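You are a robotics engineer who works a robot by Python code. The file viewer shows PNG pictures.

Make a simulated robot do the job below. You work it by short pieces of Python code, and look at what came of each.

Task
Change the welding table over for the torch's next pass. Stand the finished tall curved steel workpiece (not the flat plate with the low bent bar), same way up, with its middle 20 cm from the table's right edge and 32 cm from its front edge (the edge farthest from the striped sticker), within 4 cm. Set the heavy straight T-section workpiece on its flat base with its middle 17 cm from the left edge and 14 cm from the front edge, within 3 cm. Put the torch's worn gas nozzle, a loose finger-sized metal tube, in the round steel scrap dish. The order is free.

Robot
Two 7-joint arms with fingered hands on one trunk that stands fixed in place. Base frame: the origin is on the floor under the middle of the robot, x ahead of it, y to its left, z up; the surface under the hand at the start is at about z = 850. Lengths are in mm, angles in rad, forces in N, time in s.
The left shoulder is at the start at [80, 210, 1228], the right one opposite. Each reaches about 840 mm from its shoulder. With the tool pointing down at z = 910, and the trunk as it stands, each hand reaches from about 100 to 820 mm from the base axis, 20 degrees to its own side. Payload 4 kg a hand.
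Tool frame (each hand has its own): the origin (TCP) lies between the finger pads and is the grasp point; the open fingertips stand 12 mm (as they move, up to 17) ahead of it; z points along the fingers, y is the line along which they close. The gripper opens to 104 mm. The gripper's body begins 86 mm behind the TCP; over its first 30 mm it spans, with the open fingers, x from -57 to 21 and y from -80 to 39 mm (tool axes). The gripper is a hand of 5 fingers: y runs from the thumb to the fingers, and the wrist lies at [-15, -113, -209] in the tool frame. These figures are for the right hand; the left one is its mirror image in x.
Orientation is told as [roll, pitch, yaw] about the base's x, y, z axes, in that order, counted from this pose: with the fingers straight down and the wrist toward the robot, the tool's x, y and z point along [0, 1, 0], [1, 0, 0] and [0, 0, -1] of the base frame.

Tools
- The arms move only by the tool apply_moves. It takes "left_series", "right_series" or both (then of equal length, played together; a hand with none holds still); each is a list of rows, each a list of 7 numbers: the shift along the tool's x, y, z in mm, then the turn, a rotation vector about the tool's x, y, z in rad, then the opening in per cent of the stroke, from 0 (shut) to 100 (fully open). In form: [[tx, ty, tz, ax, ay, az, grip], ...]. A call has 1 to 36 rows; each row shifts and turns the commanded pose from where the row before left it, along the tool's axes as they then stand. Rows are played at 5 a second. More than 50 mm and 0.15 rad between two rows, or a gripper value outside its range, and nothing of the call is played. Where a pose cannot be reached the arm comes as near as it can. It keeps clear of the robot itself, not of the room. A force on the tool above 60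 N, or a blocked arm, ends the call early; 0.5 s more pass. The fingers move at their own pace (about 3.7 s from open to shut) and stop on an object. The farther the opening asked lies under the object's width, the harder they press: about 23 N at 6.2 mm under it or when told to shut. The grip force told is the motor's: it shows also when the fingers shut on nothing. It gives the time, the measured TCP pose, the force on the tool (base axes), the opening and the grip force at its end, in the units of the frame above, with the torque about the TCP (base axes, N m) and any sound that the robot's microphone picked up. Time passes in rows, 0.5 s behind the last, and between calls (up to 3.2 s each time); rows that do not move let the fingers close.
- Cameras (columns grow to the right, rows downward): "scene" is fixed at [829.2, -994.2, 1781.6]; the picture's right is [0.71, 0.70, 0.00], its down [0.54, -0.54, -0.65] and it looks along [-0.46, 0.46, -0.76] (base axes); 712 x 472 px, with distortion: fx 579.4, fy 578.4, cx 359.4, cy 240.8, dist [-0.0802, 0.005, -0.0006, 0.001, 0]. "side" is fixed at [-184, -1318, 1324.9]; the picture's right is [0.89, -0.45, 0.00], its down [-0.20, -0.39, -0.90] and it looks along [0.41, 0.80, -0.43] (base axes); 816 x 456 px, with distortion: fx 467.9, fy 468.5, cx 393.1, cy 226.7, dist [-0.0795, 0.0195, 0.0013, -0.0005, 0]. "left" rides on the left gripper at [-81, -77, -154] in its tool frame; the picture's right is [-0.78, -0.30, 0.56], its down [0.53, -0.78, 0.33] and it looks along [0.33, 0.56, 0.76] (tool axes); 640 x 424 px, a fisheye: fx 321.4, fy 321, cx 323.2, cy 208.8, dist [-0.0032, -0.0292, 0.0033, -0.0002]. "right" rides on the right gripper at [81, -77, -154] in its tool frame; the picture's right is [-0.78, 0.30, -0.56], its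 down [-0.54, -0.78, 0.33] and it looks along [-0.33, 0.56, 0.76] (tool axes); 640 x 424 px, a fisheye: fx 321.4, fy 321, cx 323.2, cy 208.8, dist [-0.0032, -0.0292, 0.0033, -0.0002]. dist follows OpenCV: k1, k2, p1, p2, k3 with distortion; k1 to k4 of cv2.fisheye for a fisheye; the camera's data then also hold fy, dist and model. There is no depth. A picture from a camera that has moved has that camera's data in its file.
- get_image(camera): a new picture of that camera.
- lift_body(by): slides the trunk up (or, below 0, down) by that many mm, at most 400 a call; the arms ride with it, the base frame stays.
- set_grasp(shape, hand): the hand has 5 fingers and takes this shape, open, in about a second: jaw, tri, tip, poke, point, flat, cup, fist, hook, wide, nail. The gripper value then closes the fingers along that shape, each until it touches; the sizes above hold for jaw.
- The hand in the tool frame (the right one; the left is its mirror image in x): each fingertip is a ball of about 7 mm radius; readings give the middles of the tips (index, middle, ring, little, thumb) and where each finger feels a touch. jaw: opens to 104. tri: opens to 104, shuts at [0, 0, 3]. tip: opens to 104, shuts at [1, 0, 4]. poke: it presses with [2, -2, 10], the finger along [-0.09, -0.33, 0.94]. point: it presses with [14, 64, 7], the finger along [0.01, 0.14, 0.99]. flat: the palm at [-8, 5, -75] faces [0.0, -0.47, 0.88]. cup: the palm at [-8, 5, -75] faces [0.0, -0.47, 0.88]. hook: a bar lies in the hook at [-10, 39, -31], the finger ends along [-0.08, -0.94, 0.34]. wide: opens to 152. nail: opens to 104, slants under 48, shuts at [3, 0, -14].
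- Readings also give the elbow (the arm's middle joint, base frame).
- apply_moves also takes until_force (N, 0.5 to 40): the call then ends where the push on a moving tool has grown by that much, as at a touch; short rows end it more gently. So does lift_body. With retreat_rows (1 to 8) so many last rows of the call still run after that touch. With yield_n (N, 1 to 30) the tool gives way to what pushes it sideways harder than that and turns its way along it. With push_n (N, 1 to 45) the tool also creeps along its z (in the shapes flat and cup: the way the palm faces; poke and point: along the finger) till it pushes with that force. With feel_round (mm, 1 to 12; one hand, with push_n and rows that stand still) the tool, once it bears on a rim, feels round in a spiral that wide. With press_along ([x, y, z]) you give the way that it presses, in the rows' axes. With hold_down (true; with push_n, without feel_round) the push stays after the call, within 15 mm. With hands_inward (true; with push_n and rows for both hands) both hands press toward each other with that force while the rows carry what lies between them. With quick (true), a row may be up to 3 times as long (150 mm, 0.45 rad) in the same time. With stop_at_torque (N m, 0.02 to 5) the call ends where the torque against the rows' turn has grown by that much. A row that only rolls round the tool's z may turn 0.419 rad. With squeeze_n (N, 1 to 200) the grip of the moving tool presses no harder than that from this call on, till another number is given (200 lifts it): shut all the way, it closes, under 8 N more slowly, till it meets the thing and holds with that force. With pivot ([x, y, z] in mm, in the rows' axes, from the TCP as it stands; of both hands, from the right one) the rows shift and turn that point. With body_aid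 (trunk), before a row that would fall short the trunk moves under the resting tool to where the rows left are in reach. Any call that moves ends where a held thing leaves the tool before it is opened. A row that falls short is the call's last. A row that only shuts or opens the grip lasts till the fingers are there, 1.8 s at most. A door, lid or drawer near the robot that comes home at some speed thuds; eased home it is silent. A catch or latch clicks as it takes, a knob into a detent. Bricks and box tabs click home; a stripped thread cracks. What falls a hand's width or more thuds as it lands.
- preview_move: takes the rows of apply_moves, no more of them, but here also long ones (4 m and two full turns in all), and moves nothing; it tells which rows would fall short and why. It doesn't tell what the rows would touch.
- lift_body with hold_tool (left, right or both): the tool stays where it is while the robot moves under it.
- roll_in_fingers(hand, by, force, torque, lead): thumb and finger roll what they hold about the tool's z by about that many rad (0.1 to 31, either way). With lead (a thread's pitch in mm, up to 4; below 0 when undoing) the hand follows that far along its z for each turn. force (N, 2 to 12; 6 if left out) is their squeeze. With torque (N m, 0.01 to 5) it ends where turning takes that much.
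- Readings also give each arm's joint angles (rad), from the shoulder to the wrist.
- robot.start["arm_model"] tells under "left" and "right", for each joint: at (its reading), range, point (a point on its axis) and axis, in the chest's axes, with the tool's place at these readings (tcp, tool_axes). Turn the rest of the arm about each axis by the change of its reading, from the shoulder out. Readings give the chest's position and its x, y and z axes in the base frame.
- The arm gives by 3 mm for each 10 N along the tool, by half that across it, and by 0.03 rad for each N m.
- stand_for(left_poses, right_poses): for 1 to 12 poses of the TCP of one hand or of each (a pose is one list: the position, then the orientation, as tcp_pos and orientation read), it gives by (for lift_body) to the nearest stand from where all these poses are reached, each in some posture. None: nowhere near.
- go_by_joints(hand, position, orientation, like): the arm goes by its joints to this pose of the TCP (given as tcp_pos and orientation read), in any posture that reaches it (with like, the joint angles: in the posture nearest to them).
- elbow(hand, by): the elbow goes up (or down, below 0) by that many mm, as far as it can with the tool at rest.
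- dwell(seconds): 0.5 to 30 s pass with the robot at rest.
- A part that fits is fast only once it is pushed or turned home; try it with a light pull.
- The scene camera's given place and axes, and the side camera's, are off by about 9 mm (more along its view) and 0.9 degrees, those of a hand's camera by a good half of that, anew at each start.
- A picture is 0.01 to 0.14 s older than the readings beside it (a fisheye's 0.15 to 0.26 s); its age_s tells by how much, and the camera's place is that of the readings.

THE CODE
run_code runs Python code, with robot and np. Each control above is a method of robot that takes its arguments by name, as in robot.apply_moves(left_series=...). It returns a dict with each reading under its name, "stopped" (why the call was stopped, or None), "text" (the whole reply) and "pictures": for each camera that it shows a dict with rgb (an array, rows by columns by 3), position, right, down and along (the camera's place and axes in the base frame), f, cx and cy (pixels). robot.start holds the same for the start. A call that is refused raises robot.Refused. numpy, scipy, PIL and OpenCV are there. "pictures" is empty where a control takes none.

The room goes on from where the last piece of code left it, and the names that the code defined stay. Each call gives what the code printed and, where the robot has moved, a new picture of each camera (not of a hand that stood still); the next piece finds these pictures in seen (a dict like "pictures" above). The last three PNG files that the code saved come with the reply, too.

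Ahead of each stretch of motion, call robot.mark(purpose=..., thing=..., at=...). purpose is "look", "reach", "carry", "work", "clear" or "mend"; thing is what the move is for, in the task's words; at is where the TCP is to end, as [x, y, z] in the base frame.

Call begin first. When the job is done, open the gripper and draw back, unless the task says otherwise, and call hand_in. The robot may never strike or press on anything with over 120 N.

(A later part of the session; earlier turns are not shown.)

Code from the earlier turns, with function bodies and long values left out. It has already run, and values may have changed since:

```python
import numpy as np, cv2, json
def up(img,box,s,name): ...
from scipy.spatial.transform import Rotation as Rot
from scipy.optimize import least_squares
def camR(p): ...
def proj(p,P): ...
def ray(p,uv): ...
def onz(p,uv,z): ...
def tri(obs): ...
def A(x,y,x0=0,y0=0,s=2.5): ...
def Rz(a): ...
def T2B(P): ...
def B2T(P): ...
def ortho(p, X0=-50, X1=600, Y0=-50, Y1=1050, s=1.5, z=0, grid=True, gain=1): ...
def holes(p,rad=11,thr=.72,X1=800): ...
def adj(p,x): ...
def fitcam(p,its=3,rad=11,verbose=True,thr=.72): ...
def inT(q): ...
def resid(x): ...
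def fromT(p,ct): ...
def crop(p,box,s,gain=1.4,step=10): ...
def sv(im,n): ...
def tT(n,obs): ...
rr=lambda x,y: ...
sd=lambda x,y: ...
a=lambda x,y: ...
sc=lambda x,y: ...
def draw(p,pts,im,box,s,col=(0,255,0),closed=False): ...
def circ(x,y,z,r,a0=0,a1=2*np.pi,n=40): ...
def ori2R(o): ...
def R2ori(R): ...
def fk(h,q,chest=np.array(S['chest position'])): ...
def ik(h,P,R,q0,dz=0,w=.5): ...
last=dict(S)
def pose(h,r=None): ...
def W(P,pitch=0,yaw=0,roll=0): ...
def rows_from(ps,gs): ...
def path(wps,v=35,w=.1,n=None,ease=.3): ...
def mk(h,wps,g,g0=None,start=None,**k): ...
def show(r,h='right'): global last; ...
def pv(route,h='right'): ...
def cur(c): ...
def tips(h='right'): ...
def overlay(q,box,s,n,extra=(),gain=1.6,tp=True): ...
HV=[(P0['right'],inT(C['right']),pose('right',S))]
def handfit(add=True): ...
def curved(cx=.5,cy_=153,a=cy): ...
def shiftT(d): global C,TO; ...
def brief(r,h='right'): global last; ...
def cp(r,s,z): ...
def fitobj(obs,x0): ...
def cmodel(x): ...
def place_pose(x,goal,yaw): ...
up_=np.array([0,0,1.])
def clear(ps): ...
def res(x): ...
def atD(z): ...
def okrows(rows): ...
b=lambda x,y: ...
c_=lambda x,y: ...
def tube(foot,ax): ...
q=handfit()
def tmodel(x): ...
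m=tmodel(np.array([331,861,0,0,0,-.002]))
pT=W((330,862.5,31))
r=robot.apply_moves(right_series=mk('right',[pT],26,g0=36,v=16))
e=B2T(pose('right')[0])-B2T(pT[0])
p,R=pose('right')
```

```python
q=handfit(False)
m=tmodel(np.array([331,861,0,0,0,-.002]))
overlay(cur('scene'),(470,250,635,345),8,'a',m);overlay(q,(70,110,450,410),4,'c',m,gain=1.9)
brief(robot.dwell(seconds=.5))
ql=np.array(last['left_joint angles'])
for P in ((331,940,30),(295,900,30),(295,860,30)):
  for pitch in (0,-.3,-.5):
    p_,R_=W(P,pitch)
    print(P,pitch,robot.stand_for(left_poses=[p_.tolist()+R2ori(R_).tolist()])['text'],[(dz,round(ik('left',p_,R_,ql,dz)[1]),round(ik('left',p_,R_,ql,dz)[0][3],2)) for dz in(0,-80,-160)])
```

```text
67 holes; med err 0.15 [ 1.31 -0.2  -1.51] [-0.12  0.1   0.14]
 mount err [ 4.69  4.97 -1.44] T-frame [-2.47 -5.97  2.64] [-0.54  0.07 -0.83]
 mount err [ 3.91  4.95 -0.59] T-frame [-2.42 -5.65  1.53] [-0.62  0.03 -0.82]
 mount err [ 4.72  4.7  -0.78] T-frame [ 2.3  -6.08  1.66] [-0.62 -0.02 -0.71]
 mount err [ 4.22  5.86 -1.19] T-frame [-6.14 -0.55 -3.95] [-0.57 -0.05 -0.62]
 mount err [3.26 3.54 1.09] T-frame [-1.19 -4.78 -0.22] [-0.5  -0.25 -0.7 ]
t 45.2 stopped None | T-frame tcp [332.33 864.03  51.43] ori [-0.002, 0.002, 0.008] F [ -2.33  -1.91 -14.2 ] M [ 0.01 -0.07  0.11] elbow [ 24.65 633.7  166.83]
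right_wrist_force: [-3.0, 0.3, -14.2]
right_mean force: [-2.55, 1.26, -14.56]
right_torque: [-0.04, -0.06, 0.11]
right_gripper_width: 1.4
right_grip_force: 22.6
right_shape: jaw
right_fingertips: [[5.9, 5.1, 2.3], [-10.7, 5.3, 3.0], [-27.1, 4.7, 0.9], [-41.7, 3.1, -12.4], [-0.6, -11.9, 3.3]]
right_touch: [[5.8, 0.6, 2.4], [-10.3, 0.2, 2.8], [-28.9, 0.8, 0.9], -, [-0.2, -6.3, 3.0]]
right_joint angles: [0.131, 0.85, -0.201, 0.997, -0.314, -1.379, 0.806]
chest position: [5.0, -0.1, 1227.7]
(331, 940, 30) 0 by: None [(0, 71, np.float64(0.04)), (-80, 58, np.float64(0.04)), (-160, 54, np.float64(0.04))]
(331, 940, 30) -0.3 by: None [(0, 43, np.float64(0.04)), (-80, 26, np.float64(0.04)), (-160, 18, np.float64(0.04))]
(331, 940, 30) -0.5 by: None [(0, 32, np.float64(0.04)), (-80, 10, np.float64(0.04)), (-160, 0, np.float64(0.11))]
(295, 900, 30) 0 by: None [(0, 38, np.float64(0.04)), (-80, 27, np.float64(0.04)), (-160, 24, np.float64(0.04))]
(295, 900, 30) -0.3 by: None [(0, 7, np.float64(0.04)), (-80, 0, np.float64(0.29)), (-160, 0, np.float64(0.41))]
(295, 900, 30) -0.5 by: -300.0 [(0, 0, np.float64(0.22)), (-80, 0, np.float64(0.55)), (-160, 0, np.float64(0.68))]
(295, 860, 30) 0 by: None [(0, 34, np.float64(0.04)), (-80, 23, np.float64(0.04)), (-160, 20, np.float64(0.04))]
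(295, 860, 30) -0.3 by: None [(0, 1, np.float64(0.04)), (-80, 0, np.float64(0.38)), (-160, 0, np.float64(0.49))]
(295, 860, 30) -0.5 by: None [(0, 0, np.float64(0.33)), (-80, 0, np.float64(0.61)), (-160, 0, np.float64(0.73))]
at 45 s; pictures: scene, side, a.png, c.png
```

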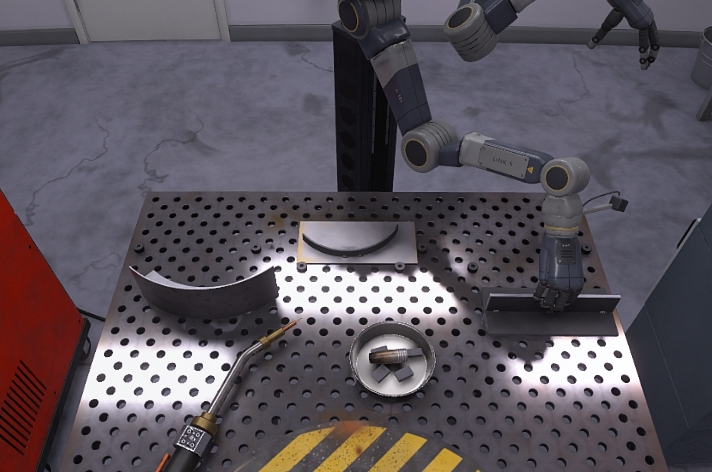

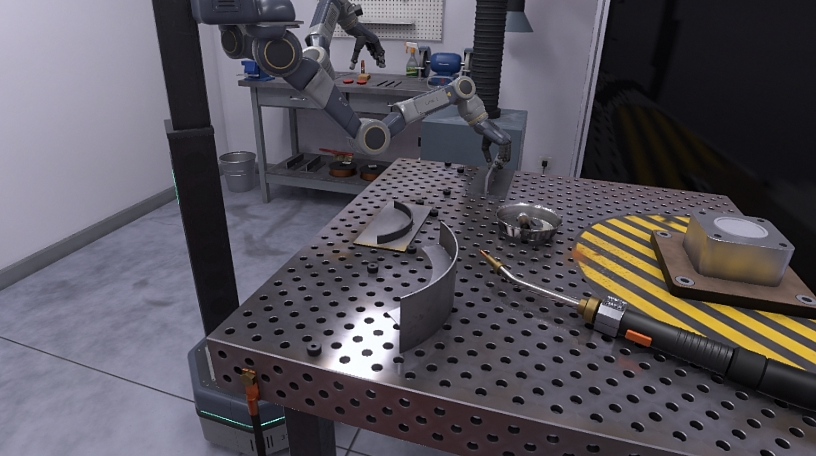

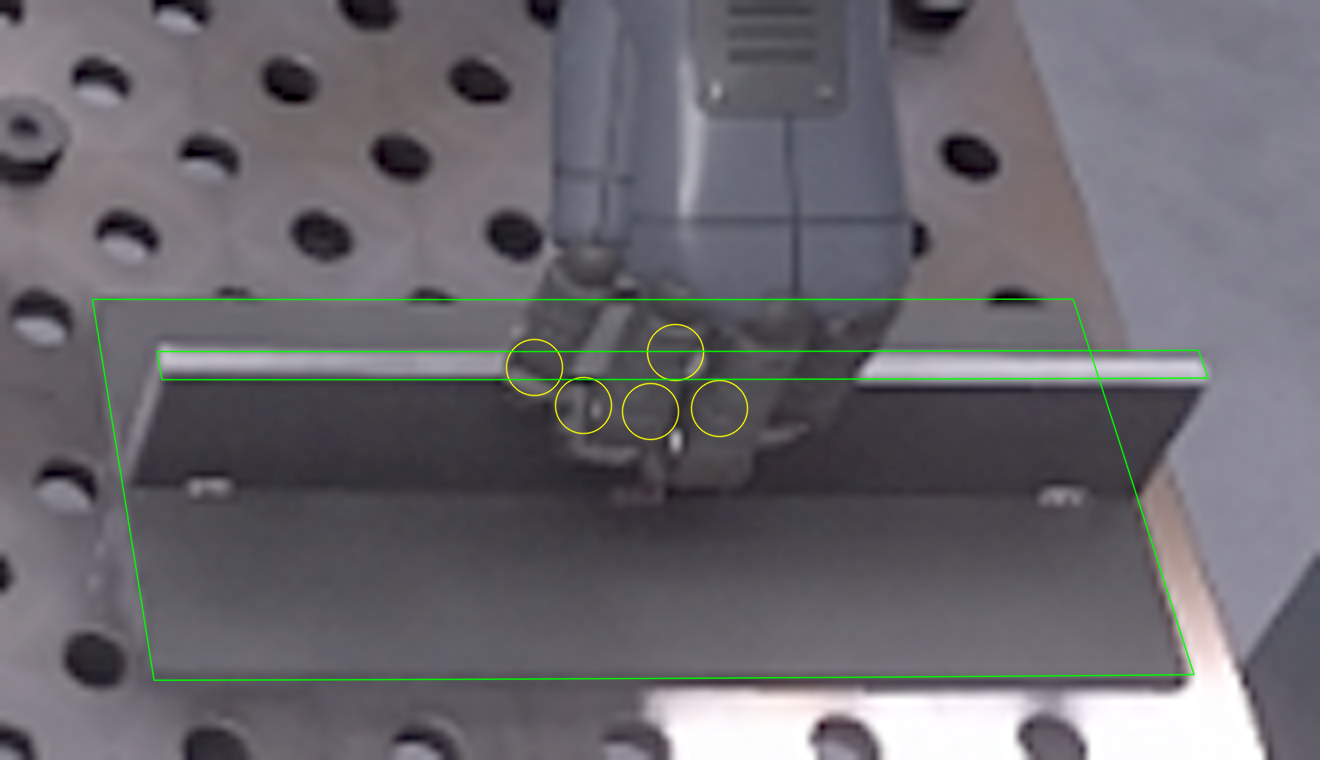

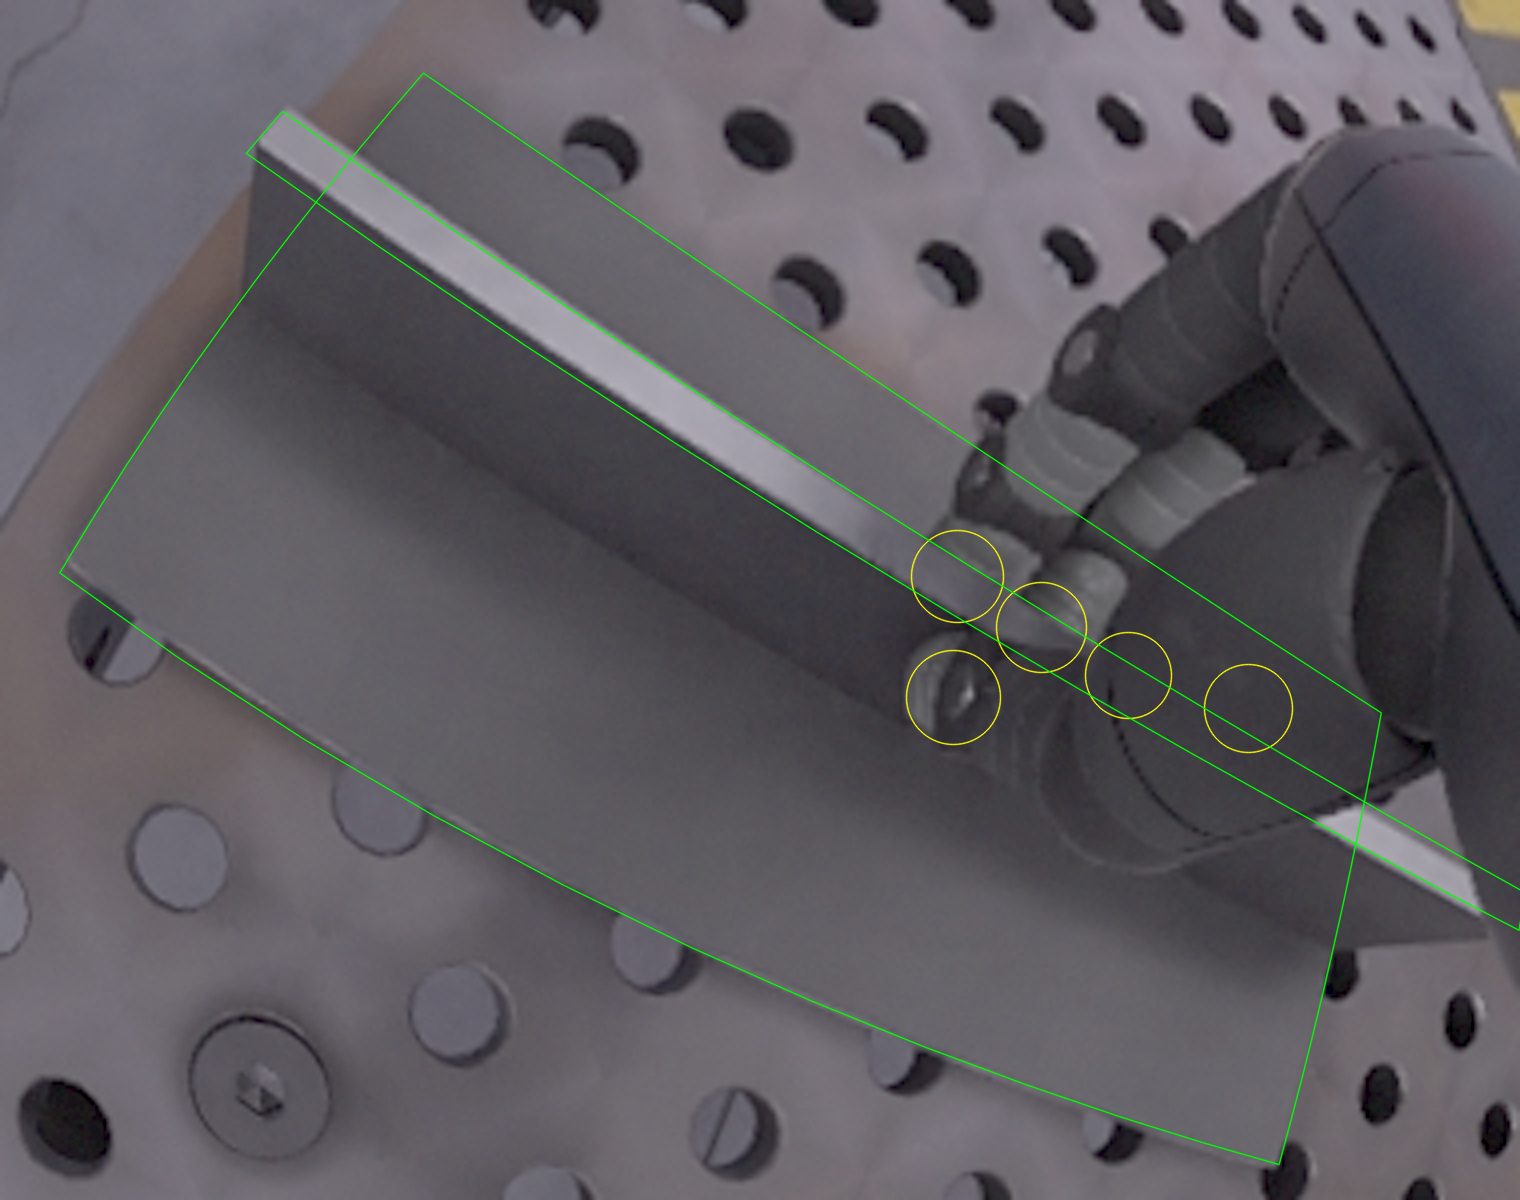

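```python
PINS=np.array([(225,725),(225,925),(175,975),(175,625),(225,575)],float)
def tclear(c,th):
    R2=Rz(th)[:2,:2]
    pts=np.vstack([PINS,[(450,550)],[(95,615),(150,615)]]);rad=np.array([11]*5+[76,0,0])
    d=np.abs((pts-c[:2])@R2)-[55,125]
    return np.linalg.norm(np.maximum(d,0),axis=1)+np.minimum(d.max(1),0)-rad
g=W((355,812,50.5),0,np.radians(22))
rows=mk('right',[g],0,n=10)
print(robot.preview_move(right_series=rows)['text'],[tclear(np.array([331+23*s,861-51*s]),np.radians(22)*s).min().round() for s in np.linspace(0,1,6)])
robot.mark(purpose='carry',thing='heavy straight T-section workpiece',at=g[0].tolist())
brief(robot.apply_moves(right_series=rows))
```

```text
every row is in reach
right fingertips at the last pose, as now bent (base frame): [[656.0, -346.0, 898.0], [649.0, -362.0, 898.0], [642.0, -378.0, 900.0], [635.0, -390.0, 914.0], [639.0, -346.0, 898.0]] [np.float64(40.0), np.float64(39.0), np.float64(35.0), np.float64(29.0), np.float64(23.0), np.float64(26.0)]
t 47.7 stopped None | T-frame tcp [355.22 813.46  53.33] ori [-0.009, -0.008, 0.373] F [ -1.99   2.4  -10.2 ] M [-0.08 -0.03 -0.1 ] elbow [ 27.08 589.51 147.93]
right_wrist_force: [0.3, 3.1, -10.2]
right_torque: [-0.08, 0.04, -0.1]
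right_gripper_width: 1.1
right_grip_force: 22.6
right_shape: jaw
right_fingertips: [[5.5, 8.0, 3.7], [-10.0, 3.1, 2.1], [-25.5, -1.0, -2.0], [-41.7, 3.1, -12.4], [5.1, -8.8, 2.2]]
right_touch: [[7.3, 3.8, 4.2], [-9.2, -1.4, 2.6], -, -, [2.5, -5.6, 1.9]]
right_joint angles: [0.321, 0.756, -0.176, 1.162, -0.047, -1.271, 0.257]
right joints allow a turn about the tool's z of: [1.396, -1.571]
chest position: [4.9, 0.2, 1227.7]
at 48 s; pictures: scene, right, side
```

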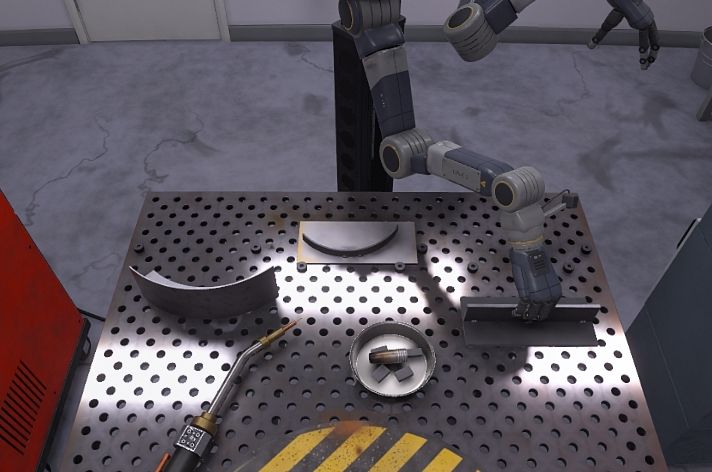

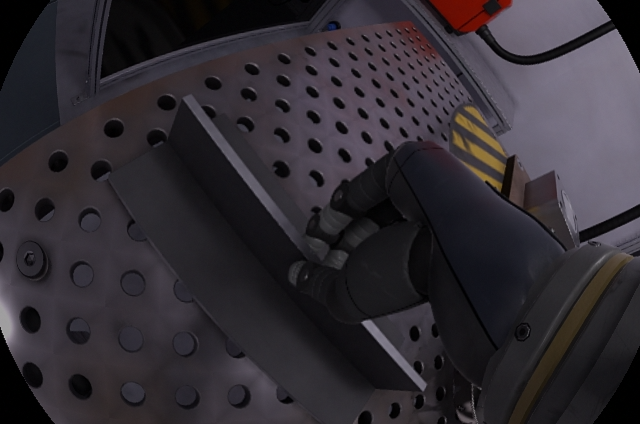

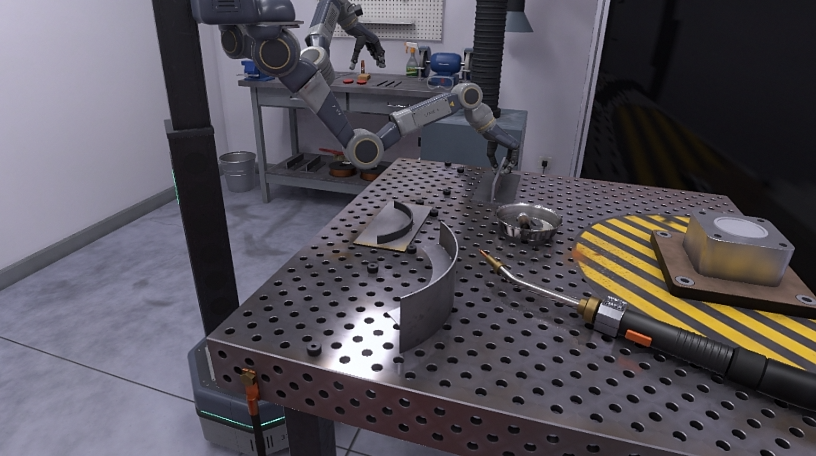

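```python
from scipy.ndimage import map_coordinates,gaussian_filter
from scipy.optimize import minimize
def fitT(x0,cams):
    E=[];Nn=[]
    for hw,z,wt in((4,58,1),(55,8,1)):
        for s in(-1,1):
            for y in np.linspace(-120,120,30): E.append((s*hw,y,z));Nn.append((s,0,0))
            for x in np.linspace(-hw*.8,hw*.8,14): E.append((x,s*125,z));Nn.append((0,s,0))
    E=np.array(E,float);Nn=np.array(Nn,float);web=E[:,2]>50
    x=np.array(x0,float)
    for sg in(2.5,1.5,.8):
        G=[gaussian_filter(np.log(cv2.cvtColor(c['rgb'],cv2.COLOR_RGB2GRAY)+15.),sg*(1 if c['model']=='fisheye' else .6)) for c in cams]
        def f(x):
            R=Rz(np.radians(x[2]));o=np.r_[x[:2],0];s=0
            for c,g in zip(cams,G):
                a=proj(c,T2B((E-Nn*1.2*sg)@R.T+o));b=proj(c,T2B((E+Nn*1.2*sg)@R.T+o))
                d=map_coordinates(g,a[:,::-1].T,order=1,mode='nearest')-map_coordinates(g,b[:,::-1].T,order=1,mode='nearest')
                s+=d[web].sum()+.5*np.minimum(np.abs(d[~web]),.3).sum()
            return -s
        x=minimize(f,x,method='Nelder-Mead',options=dict(initial_simplex=x+np.vstack([np.zeros(3),np.diag([2,3,1])*sg]))).x
    return x
def lookT(x0,hand=True):
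    global xT
    cams=[cur('scene')]
    if hand:
        p=seen['right'];p0,ct,_=HV[-1];k=fromT(p0,ct);dR=camR(k)@camR(p0).T;dp=camR(p0)@(k['position']-p0['position'])
        g=dict(p);g['position']=p['position']+dp@camR(p);g['right'],g['down'],g['along']=dR@camR(p)
        try: g=fitcam(g,2,7,False)
        except Exception as e: print('no hole fit')
        cams.append(g)
    xT=fitT(x0,cams);th=np.radians(xT[2]);print('T pose',xT,'clear',tclear(xT,th).round(),'tcp in piece',(B2T(pose('right')[0])-np.r_[xT[:2],0])@Rz(th))
    m=tmodel(np.r_[xT[:2],0,0,0,th])
    overlay(cams[0],(410,170,650,370),6,'a',m,tp=False)
    if hand: overlay(cams[1],(0,0,640,424),2,'c',m,gain=1.9)
    return xT
lookT([354,812,0])
```

```text
T pose [353.99 815.5   -0.66] clear [ 62.  64. 119. 128. 126.  70. 216. 166.] tcp in piece [ 1.25 -2.02 53.33]
at 48 s; pictures: a.png, c.png
```

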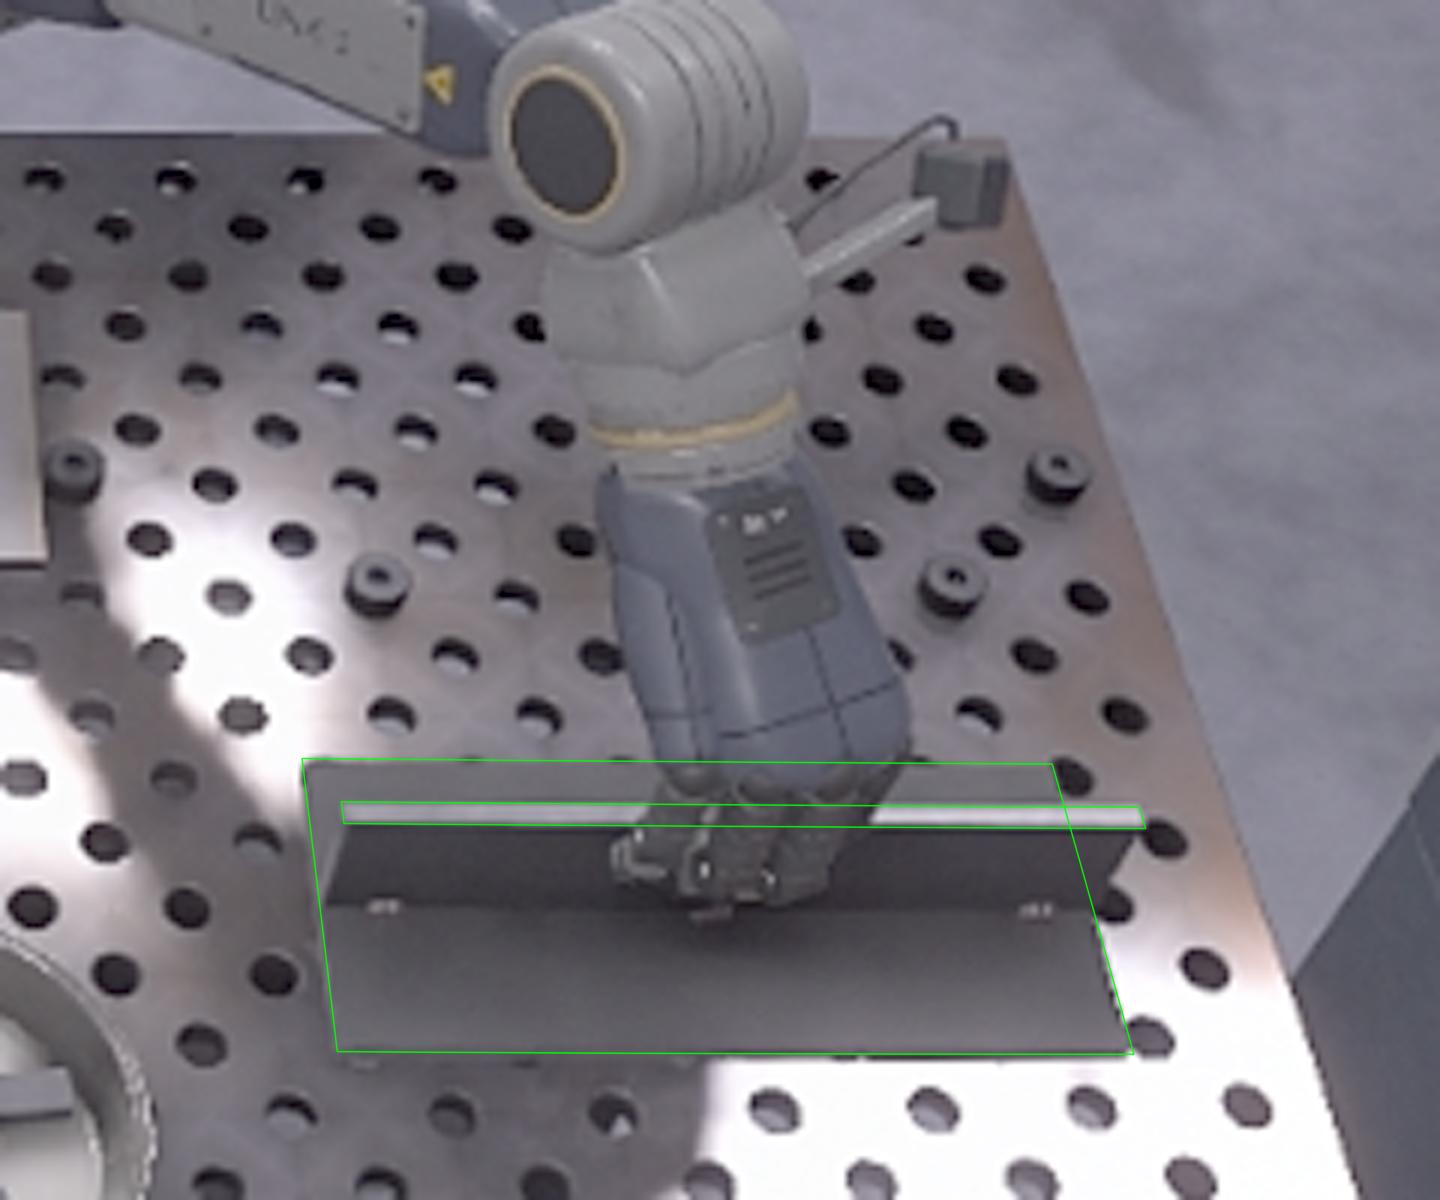

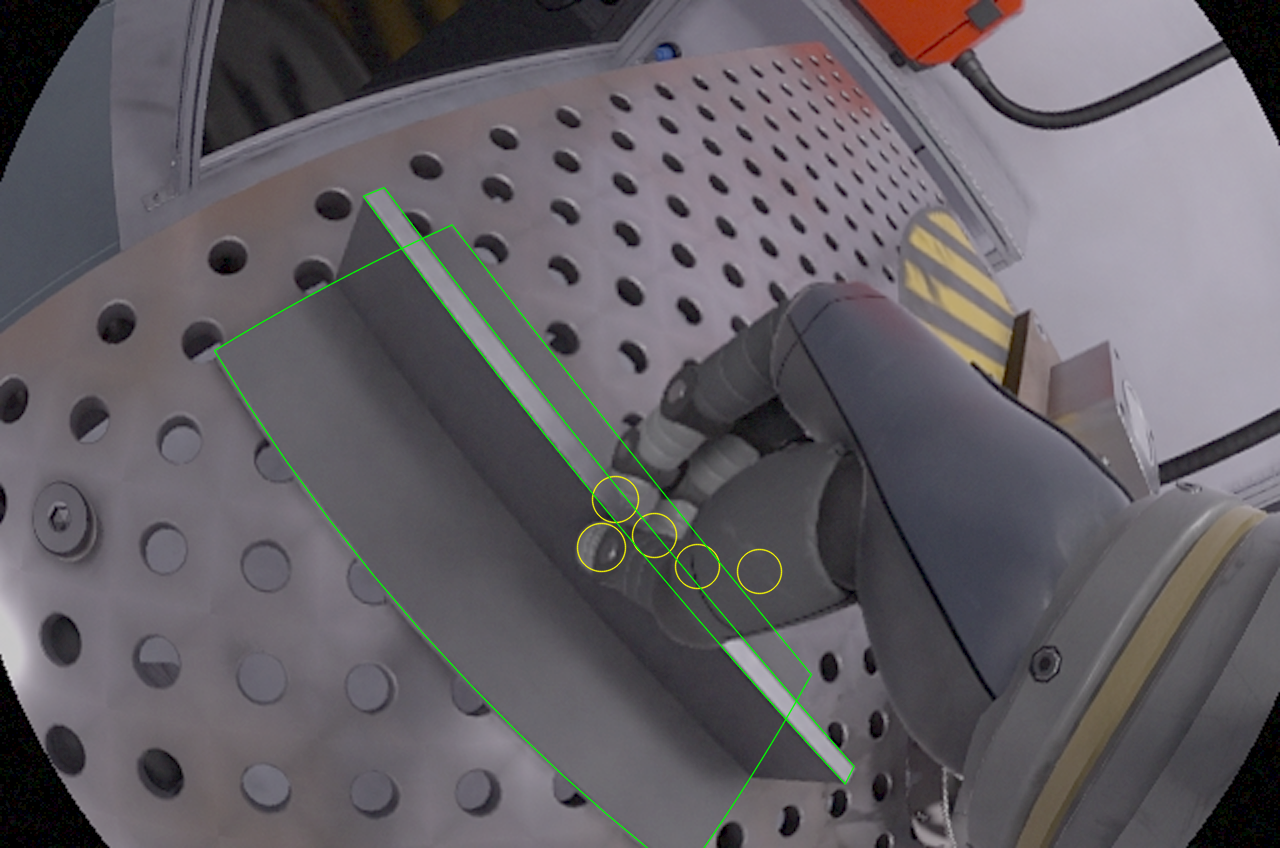

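```python
def grip(c,th,d,z,pitch=0,roll=0,dyaw=0,dx=0):
    return W(np.r_[c[:2],0]+Rz(th)@[dx,d,z],pitch,th+dyaw,roll)
th0=np.radians(xT[2]);c0=xT[:2].copy()
G1=grip(c0,th0,105,40,0,.3,.1,1)
th1=np.radians(29);c1=np.array([357,659])+135*np.array([-np.sin(th1),np.cos(th1)]);print(c1,tclear(c1,th1))
G2=grip(c1,th1,105,40,0,.3,.05,1)
cF=np.array([140,828.])
RR=lambda c,th,z:grip(c,th,-86,z,0,.25)
for lp in (0,-.15,-.3):
    LL=lambda c,th,z:grip(c,th,86,z,lp,-.25)
    rt=[G1,G2,RR(c1,th1,90),RR(c1,th1,90),RR(c1,th1,32),RR(c1,th1,65),RR(cF,0,65),RR(cF,0,32),RR(cF,0,100)]
    lt=[pose('left')]*3+[LL(c1,th1,90),LL(c1,th1,32),LL(c1,th1,65),LL(cF,0,65),LL(cF,0,32),LL(cF,0,100)]
    t=robot.preview_move(right_series=rows_from([pose('right')]+rt,[20]*9),left_series=rows_from([pose('left')]+lt,[20]*9))['text']
    print(lp,[l for l in t.split('\n') if 'fingertips' not in l],ik('left',*lt[4],ql)[:2])
```

```text
[291.55 777.07] [ 17.45  25.64  93.62 109.66  92.03  74.42 195.48 147.38]
0 ['every row is in reach'] (array([-0.87,  1.23,  1.14,  0.36, -0.99, -0.72,  0.3 ]), np.float64(0.007858224795727575))
-0.15 ['every row is in reach'] (array([-1.  ,  1.15,  1.19,  0.58, -0.9 , -0.59,  0.17]), np.float64(0.004714736042550135))
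-0.3 ['every row is in reach'] (array([-1.09,  1.07,  1.23,  0.71, -0.8 , -0.43,  0.06]), np.float64(0.003631480780261292))
at 48 s; pictures: scene, side
```

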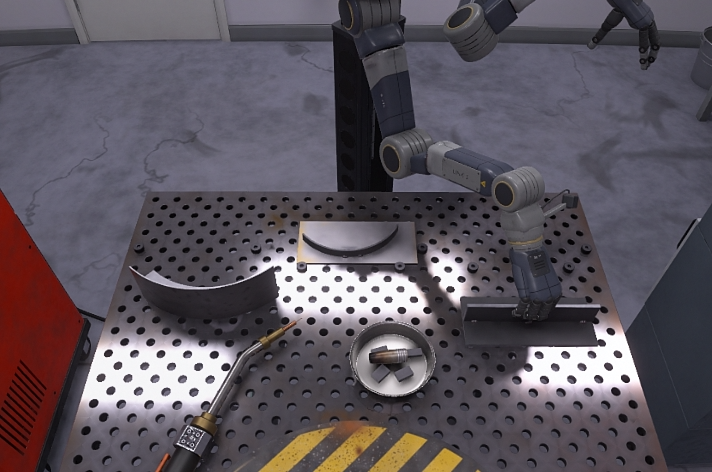

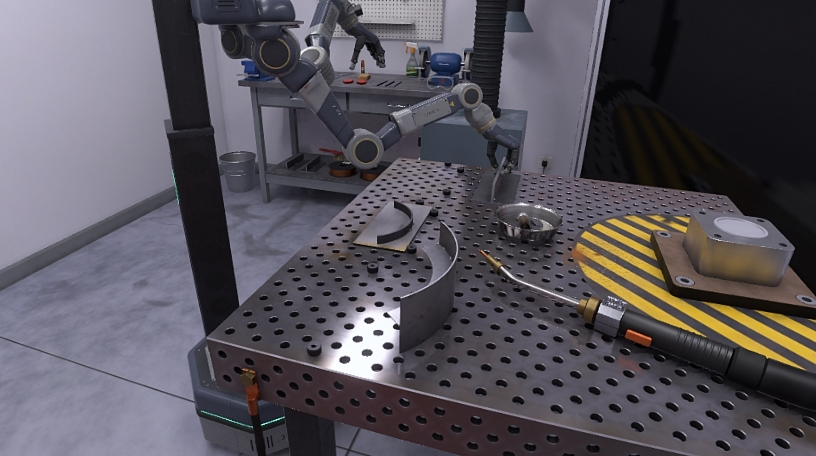

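```python
robot.mark(purpose='mend',thing='heavy straight T-section workpiece',at=G1[0].tolist())
r=robot.apply_moves(right_series=[[0,0,0,0,0,0,26]]+mk('right',[G1],26,v=24));brief(r)
assert not r['stopped'] and np.linalg.norm(pose('right')[0]-G1[0])<5
r=robot.apply_moves(right_series=[[0,0,0,0,0,0,0]]*2);brief(r)
def swing(s):
    th=th0+(th1-th0)*s;k=min(1,s*1.7)
    pv_=(c0-135*np.array([-np.sin(th0),np.cos(th0)]))*(1-k)+k*np.array([357,659])
    return pv_+135*np.array([-np.sin(th),np.cos(th)]),th
print([tclear(*swing(s)).min().round() for s in np.linspace(0,1,9)])
wp=[grip(*swing(s),105,41,0,.3,.1-.05*s,1) for s in(.3,.6,1)]
if sum(t is not None and t!='-' for t in r.get('right_touch',[]))>=2:
    robot.mark(purpose='carry',thing='heavy straight T-section workpiece',at=wp[-1][0].tolist())
    brief(robot.apply_moves(right_series=mk('right',wp,0,v=16)))
```

```text
t 51.4 stopped None | T-frame tcp [355.1  919.81  39.33] ori [0.299, 0.01, 0.096] F [ 0.07 -0.07 -0.6 ] M [ 0.    0.   -0.01] elbow [ 29.44 637.53 172.03]
right_wrist_force: [0.0, -0.1, -0.6]
right_torque: [0.0, 0.0, -0.01]
right_gripper_width: 28.0
right_grip_force: 0.0
right_shape: jaw
right_fingertips: [[6.5, 19.7, 4.1], [-11.2, 19.7, 4.8], [-27.2, 20.4, 0.3], [-43.2, 22.8, -12.7], [0.3, -21.9, 2.0]]
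right_joint angles: [0.138, 0.873, -0.089, 0.859, -0.113, -1.054, 0.759]
right joints allow a turn about the tool's z of: [0.873, -1.396]
chest position: [4.8, -1.4, 1228.6]
t 53.4 stopped None | T-frame tcp [354.97 917.97  37.93] ori [0.295, 0.007, 0.1] F [ 0.08 -2.62  0.2 ] M [ 0.01 -0.08  0.14] elbow [ 26.13 635.62 172.33]
right_wrist_force: [-1.8, -1.9, 0.2]
right_mean force: [-0.24, -0.46, 0.14]
right_torque: [-0.05, -0.06, 0.14]
right_gripper_width: 0.0
right_grip_force: 22.6
right_shape: jaw
right_fingertips: [[6.8, 7.3, 3.6], [-11.2, 6.4, 2.6], [-28.4, 3.9, 0.3], [-43.4, 2.7, -11.6], [1.0, -9.5, 2.5]]
right_touch: [[6.9, 2.6, 4.4], [-10.8, 1.0, 3.6], [-27.6, -1.5, 0.9], -, [0.5, -4.8, 3.4]]
right_joint angles: [0.138, 0.871, -0.091, 0.857, -0.113, -1.051, 0.754]
right joints allow a turn about the tool's z of: [0.873, -1.396]
chest position: [4.4, -1.5, 1228.6]
[np.float64(62.0), np.float64(49.0), np.float64(33.0), np.float64(21.0), np.float64(17.0), np.float64(23.0), np.float64(25.0), np.float64(25.0), np.float64(17.0)]
t 56.2 stopped None | T-frame tcp [243.14 871.1   39.33] ori [0.303, -0.008, 0.56] F [ 4.38 -0.13 -0.2 ] M [-0.04 -0.06  0.3 ] elbow [-32.35 575.73 109.63]
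right_wrist_force: [3.0, -3.2, -0.2]
right_torque: [-0.07, -0.02, 0.3]
right_gripper_width: 0.0
right_grip_force: 22.6
right_shape: jaw
right_fingertips: [[8.2, 7.7, 4.2], [-10.0, 6.7, 3.4], [-28.7, 6.1, 0.5], [-42.0, 4.9, -12.3], [1.0, -9.5, 2.5]]
right_touch: [[8.1, 2.4, 4.4], [-9.4, 1.8, 4.1], [-28.0, 1.0, 1.1], [-41.5, 0.6, -11.6], [0.3, -4.6, 3.0]]
right_joint angles: [0.237, 0.522, -0.106, 1.421, 0.241, -1.25, 0.209]
right joints allow a turn about the tool's z of: [2.094, -1.92]
chest position: [3.2, -1.7, 1227.4]
at 56 s; pictures: scene, right, side
```

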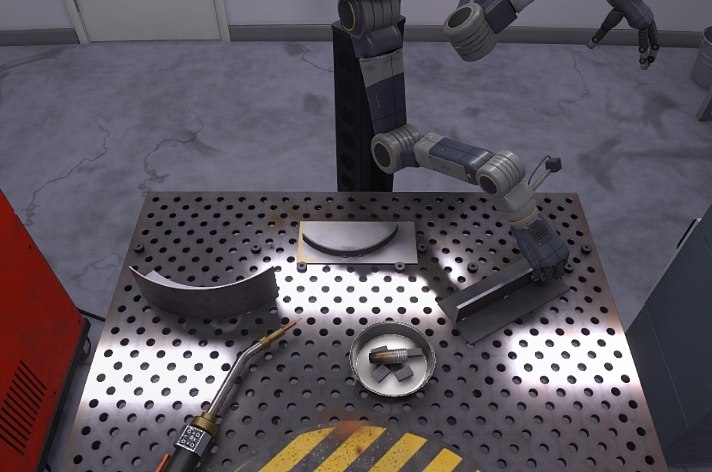

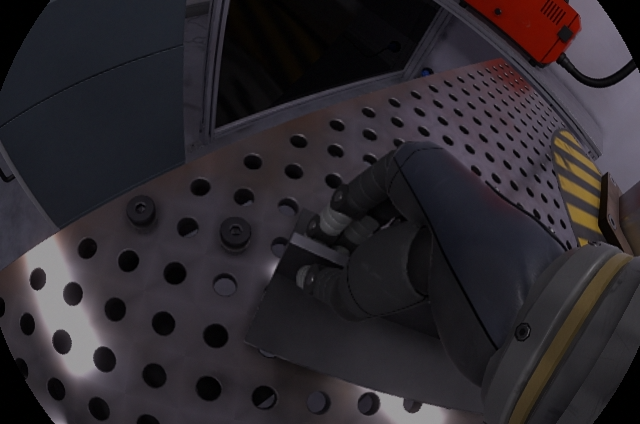

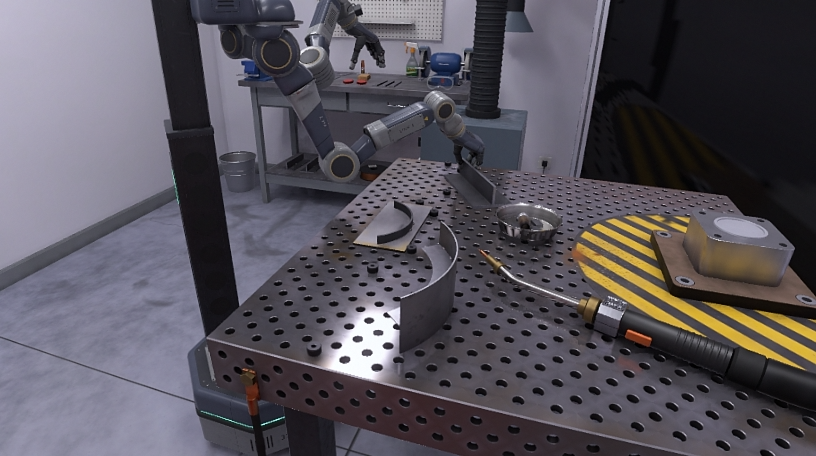

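```python
lookT([300,783,33])
c2=xT[:2].copy();th2=np.radians(xT[2])
RR=lambda c,th,z:grip(c,th,-88,z,0,.22,.04,1)
LL=lambda c,th,z:grip(c,th,88,z,-.15,-.25,-.04,1)
rR=[[0,0,0,0,0,0,26]]
wR=[RR(c2,th2,36)];wL=[grip(c2,th2,120,150,-.13,-.2,0,-60),LL(c2,th2,92)]
rl=mk('left',wL,36,g0=100,v=36)
a_=mk('right',wR,26,v=26);a_+=[[0,0,0,0,0,0,26]]*(len(rl)-len(a_))
print(len(rl),okrows(rl),okrows(a_))
rt=[RR(c2,th2,36),RR(c2,th2,32),RR(c2,th2,62),RR(cF,0,62),RR(cF,0,32),RR(cF,0,100)]
lt=[LL(c2,th2,92),LL(c2,th2,32),LL(c2,th2,62),LL(cF,0,62),LL(cF,0,32),LL(cF,0,100)]
print(robot.preview_move(right_series=a_+rows_from(rt,[20]*9),left_series=rl+rows_from(lt,[20]*9))['text'])
print(ik('left',*lt[1],ql),ik('right',*rt[1],np.array(last['right_joint angles'])))
```

```text
T pose [302.45 783.94  33.51] clear [ 31.  24.  94. 128. 114.  76. 211. 165.] tcp in piece [ -1.33 105.42  39.33]
20 True True
every row is in reach
left fingertips at the last pose, as now bent (base frame): [[605.0, -172.0, 956.0], [618.0, -162.0, 951.0], [632.0, -151.0, 951.0], [642.0, -134.0, 965.0], [531.0, -82.0, 938.0]]
right fingertips at the last pose, as now bent (base frame): [[456.0, -245.0, 949.0], [444.0, -258.0, 945.0], [431.0, -271.0, 944.0], [419.0, -282.0, 954.0], [440.0, -240.0, 948.0]]
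(array([-0.97,  1.15,  1.15,  0.53, -0.97, -0.58,  0.28]), np.float64(0.005537759395594744), np.float64(6.045844911917173e-06), array([ 217.63,  -24.51, 1098.6 ])) (array([ 0.59,  0.66, -0.  ,  1.2 ,  0.44, -1.33, -0.34]), np.float64(0.0007437150121169063), np.float64(3.1335316790248396e-06), array([ 218.96, -303.75,  977.81]))
at 56 s; pictures: scene, side, a.png, c.png
```

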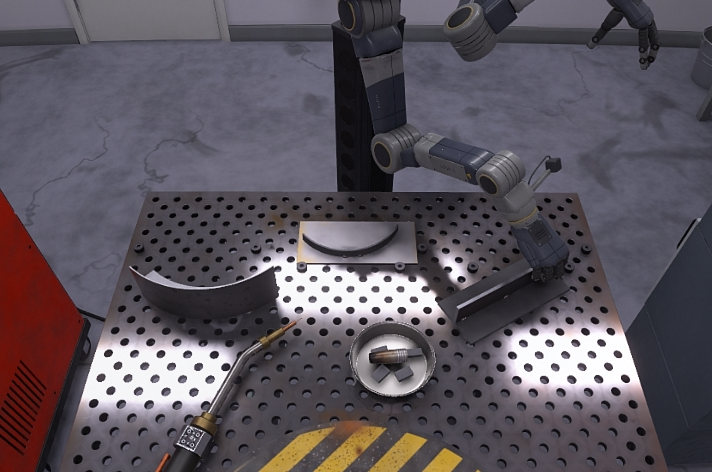

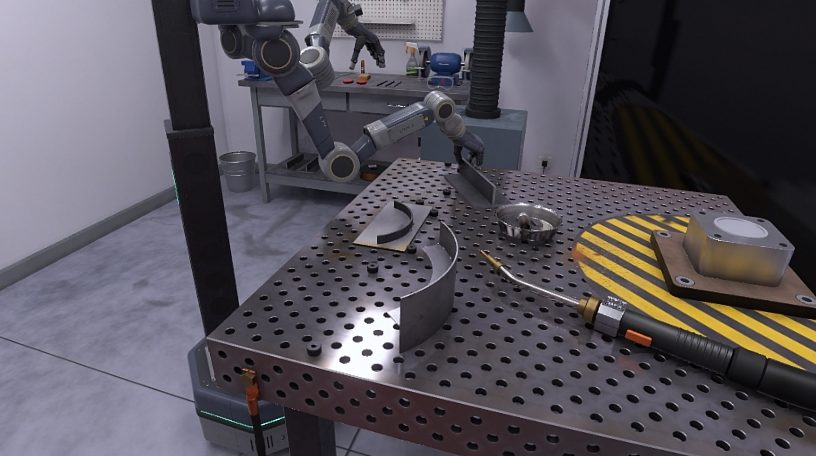

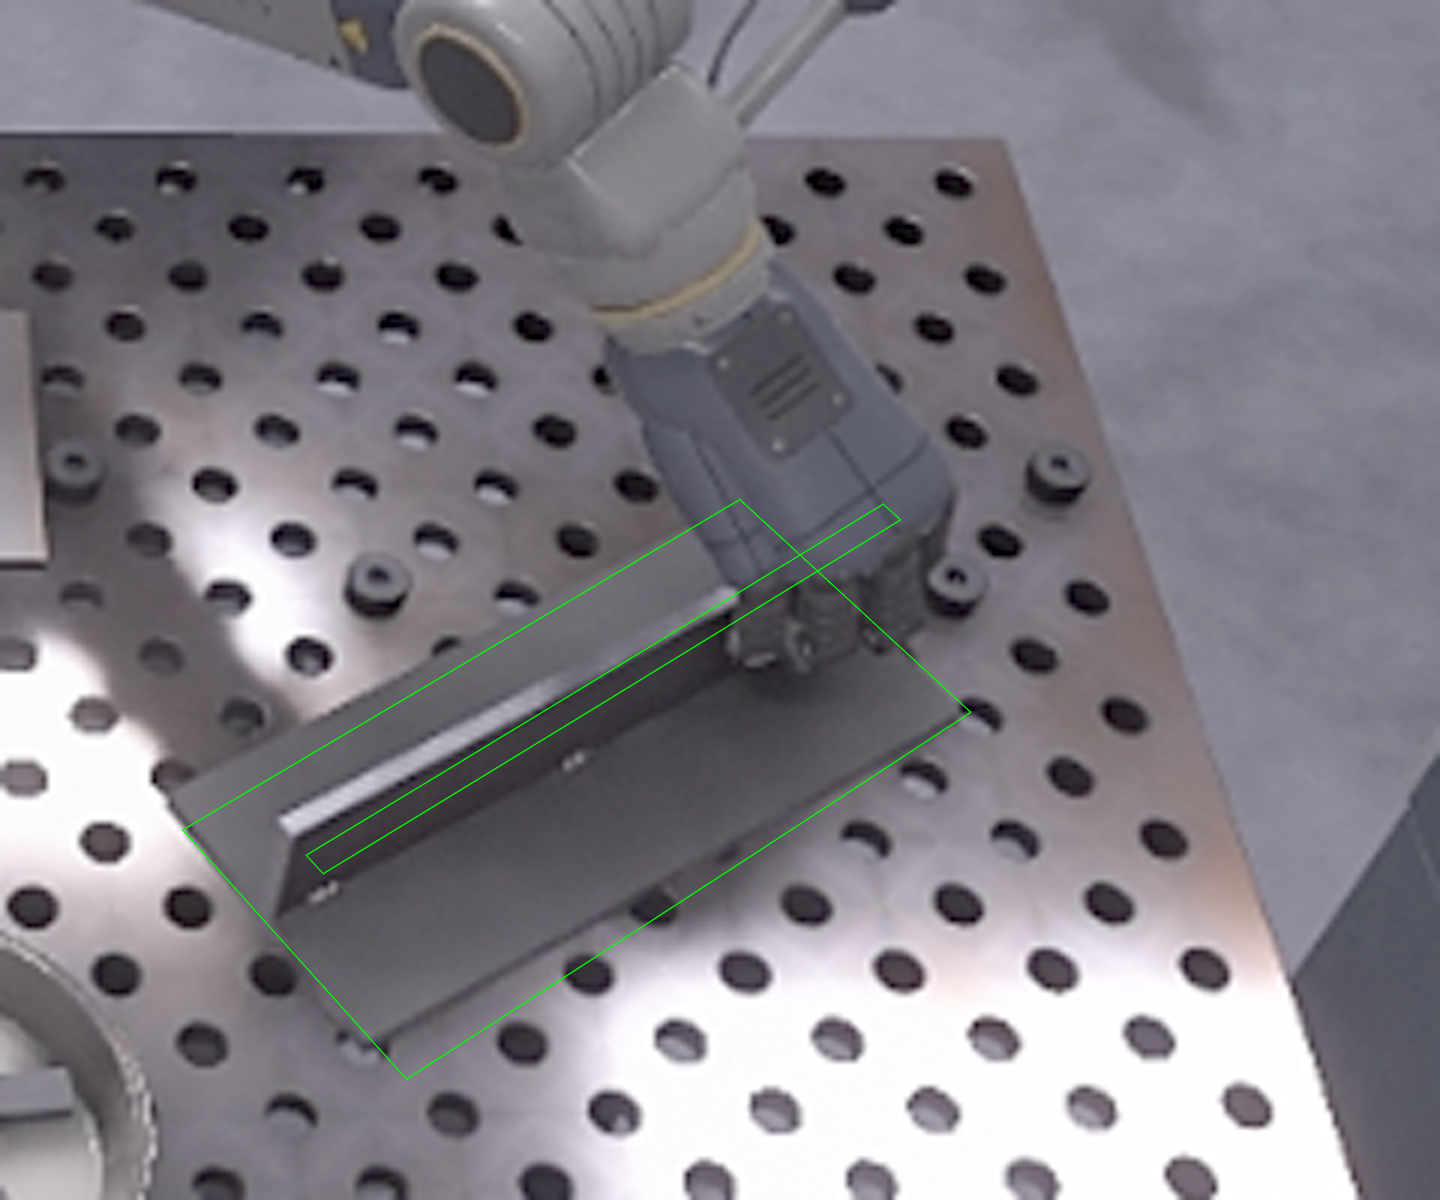

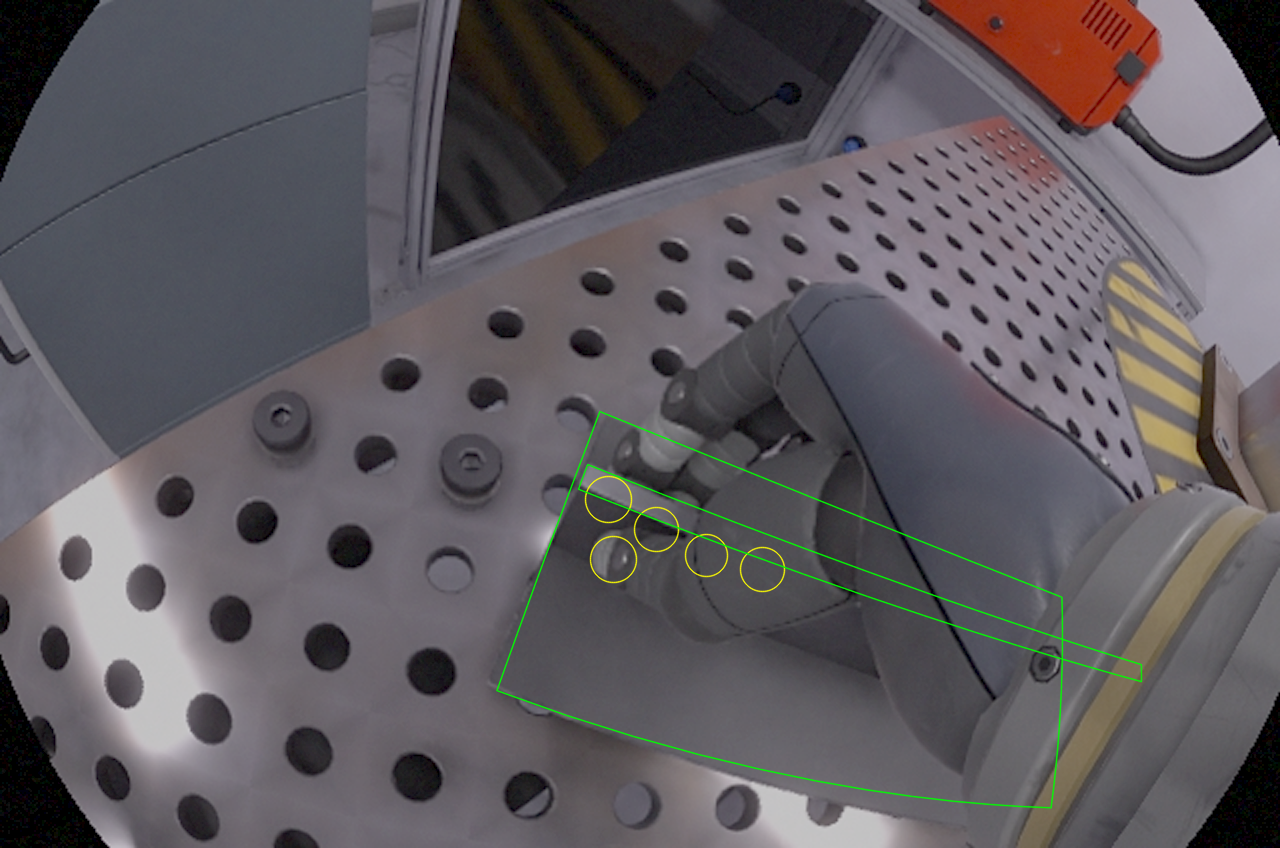

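```python
print(list(seen))
lookT([295,779,29.5],hand='right' in seen)
```

```text
['scene', 'right', 'left', 'side']
T pose [296.19 779.97  29.7 ] clear [ 23.  25.  93. 116.  99.  75. 201. 154.] tcp in piece [ -0.91 105.44  39.33]
at 56 s; pictures: a.png, c.png
```

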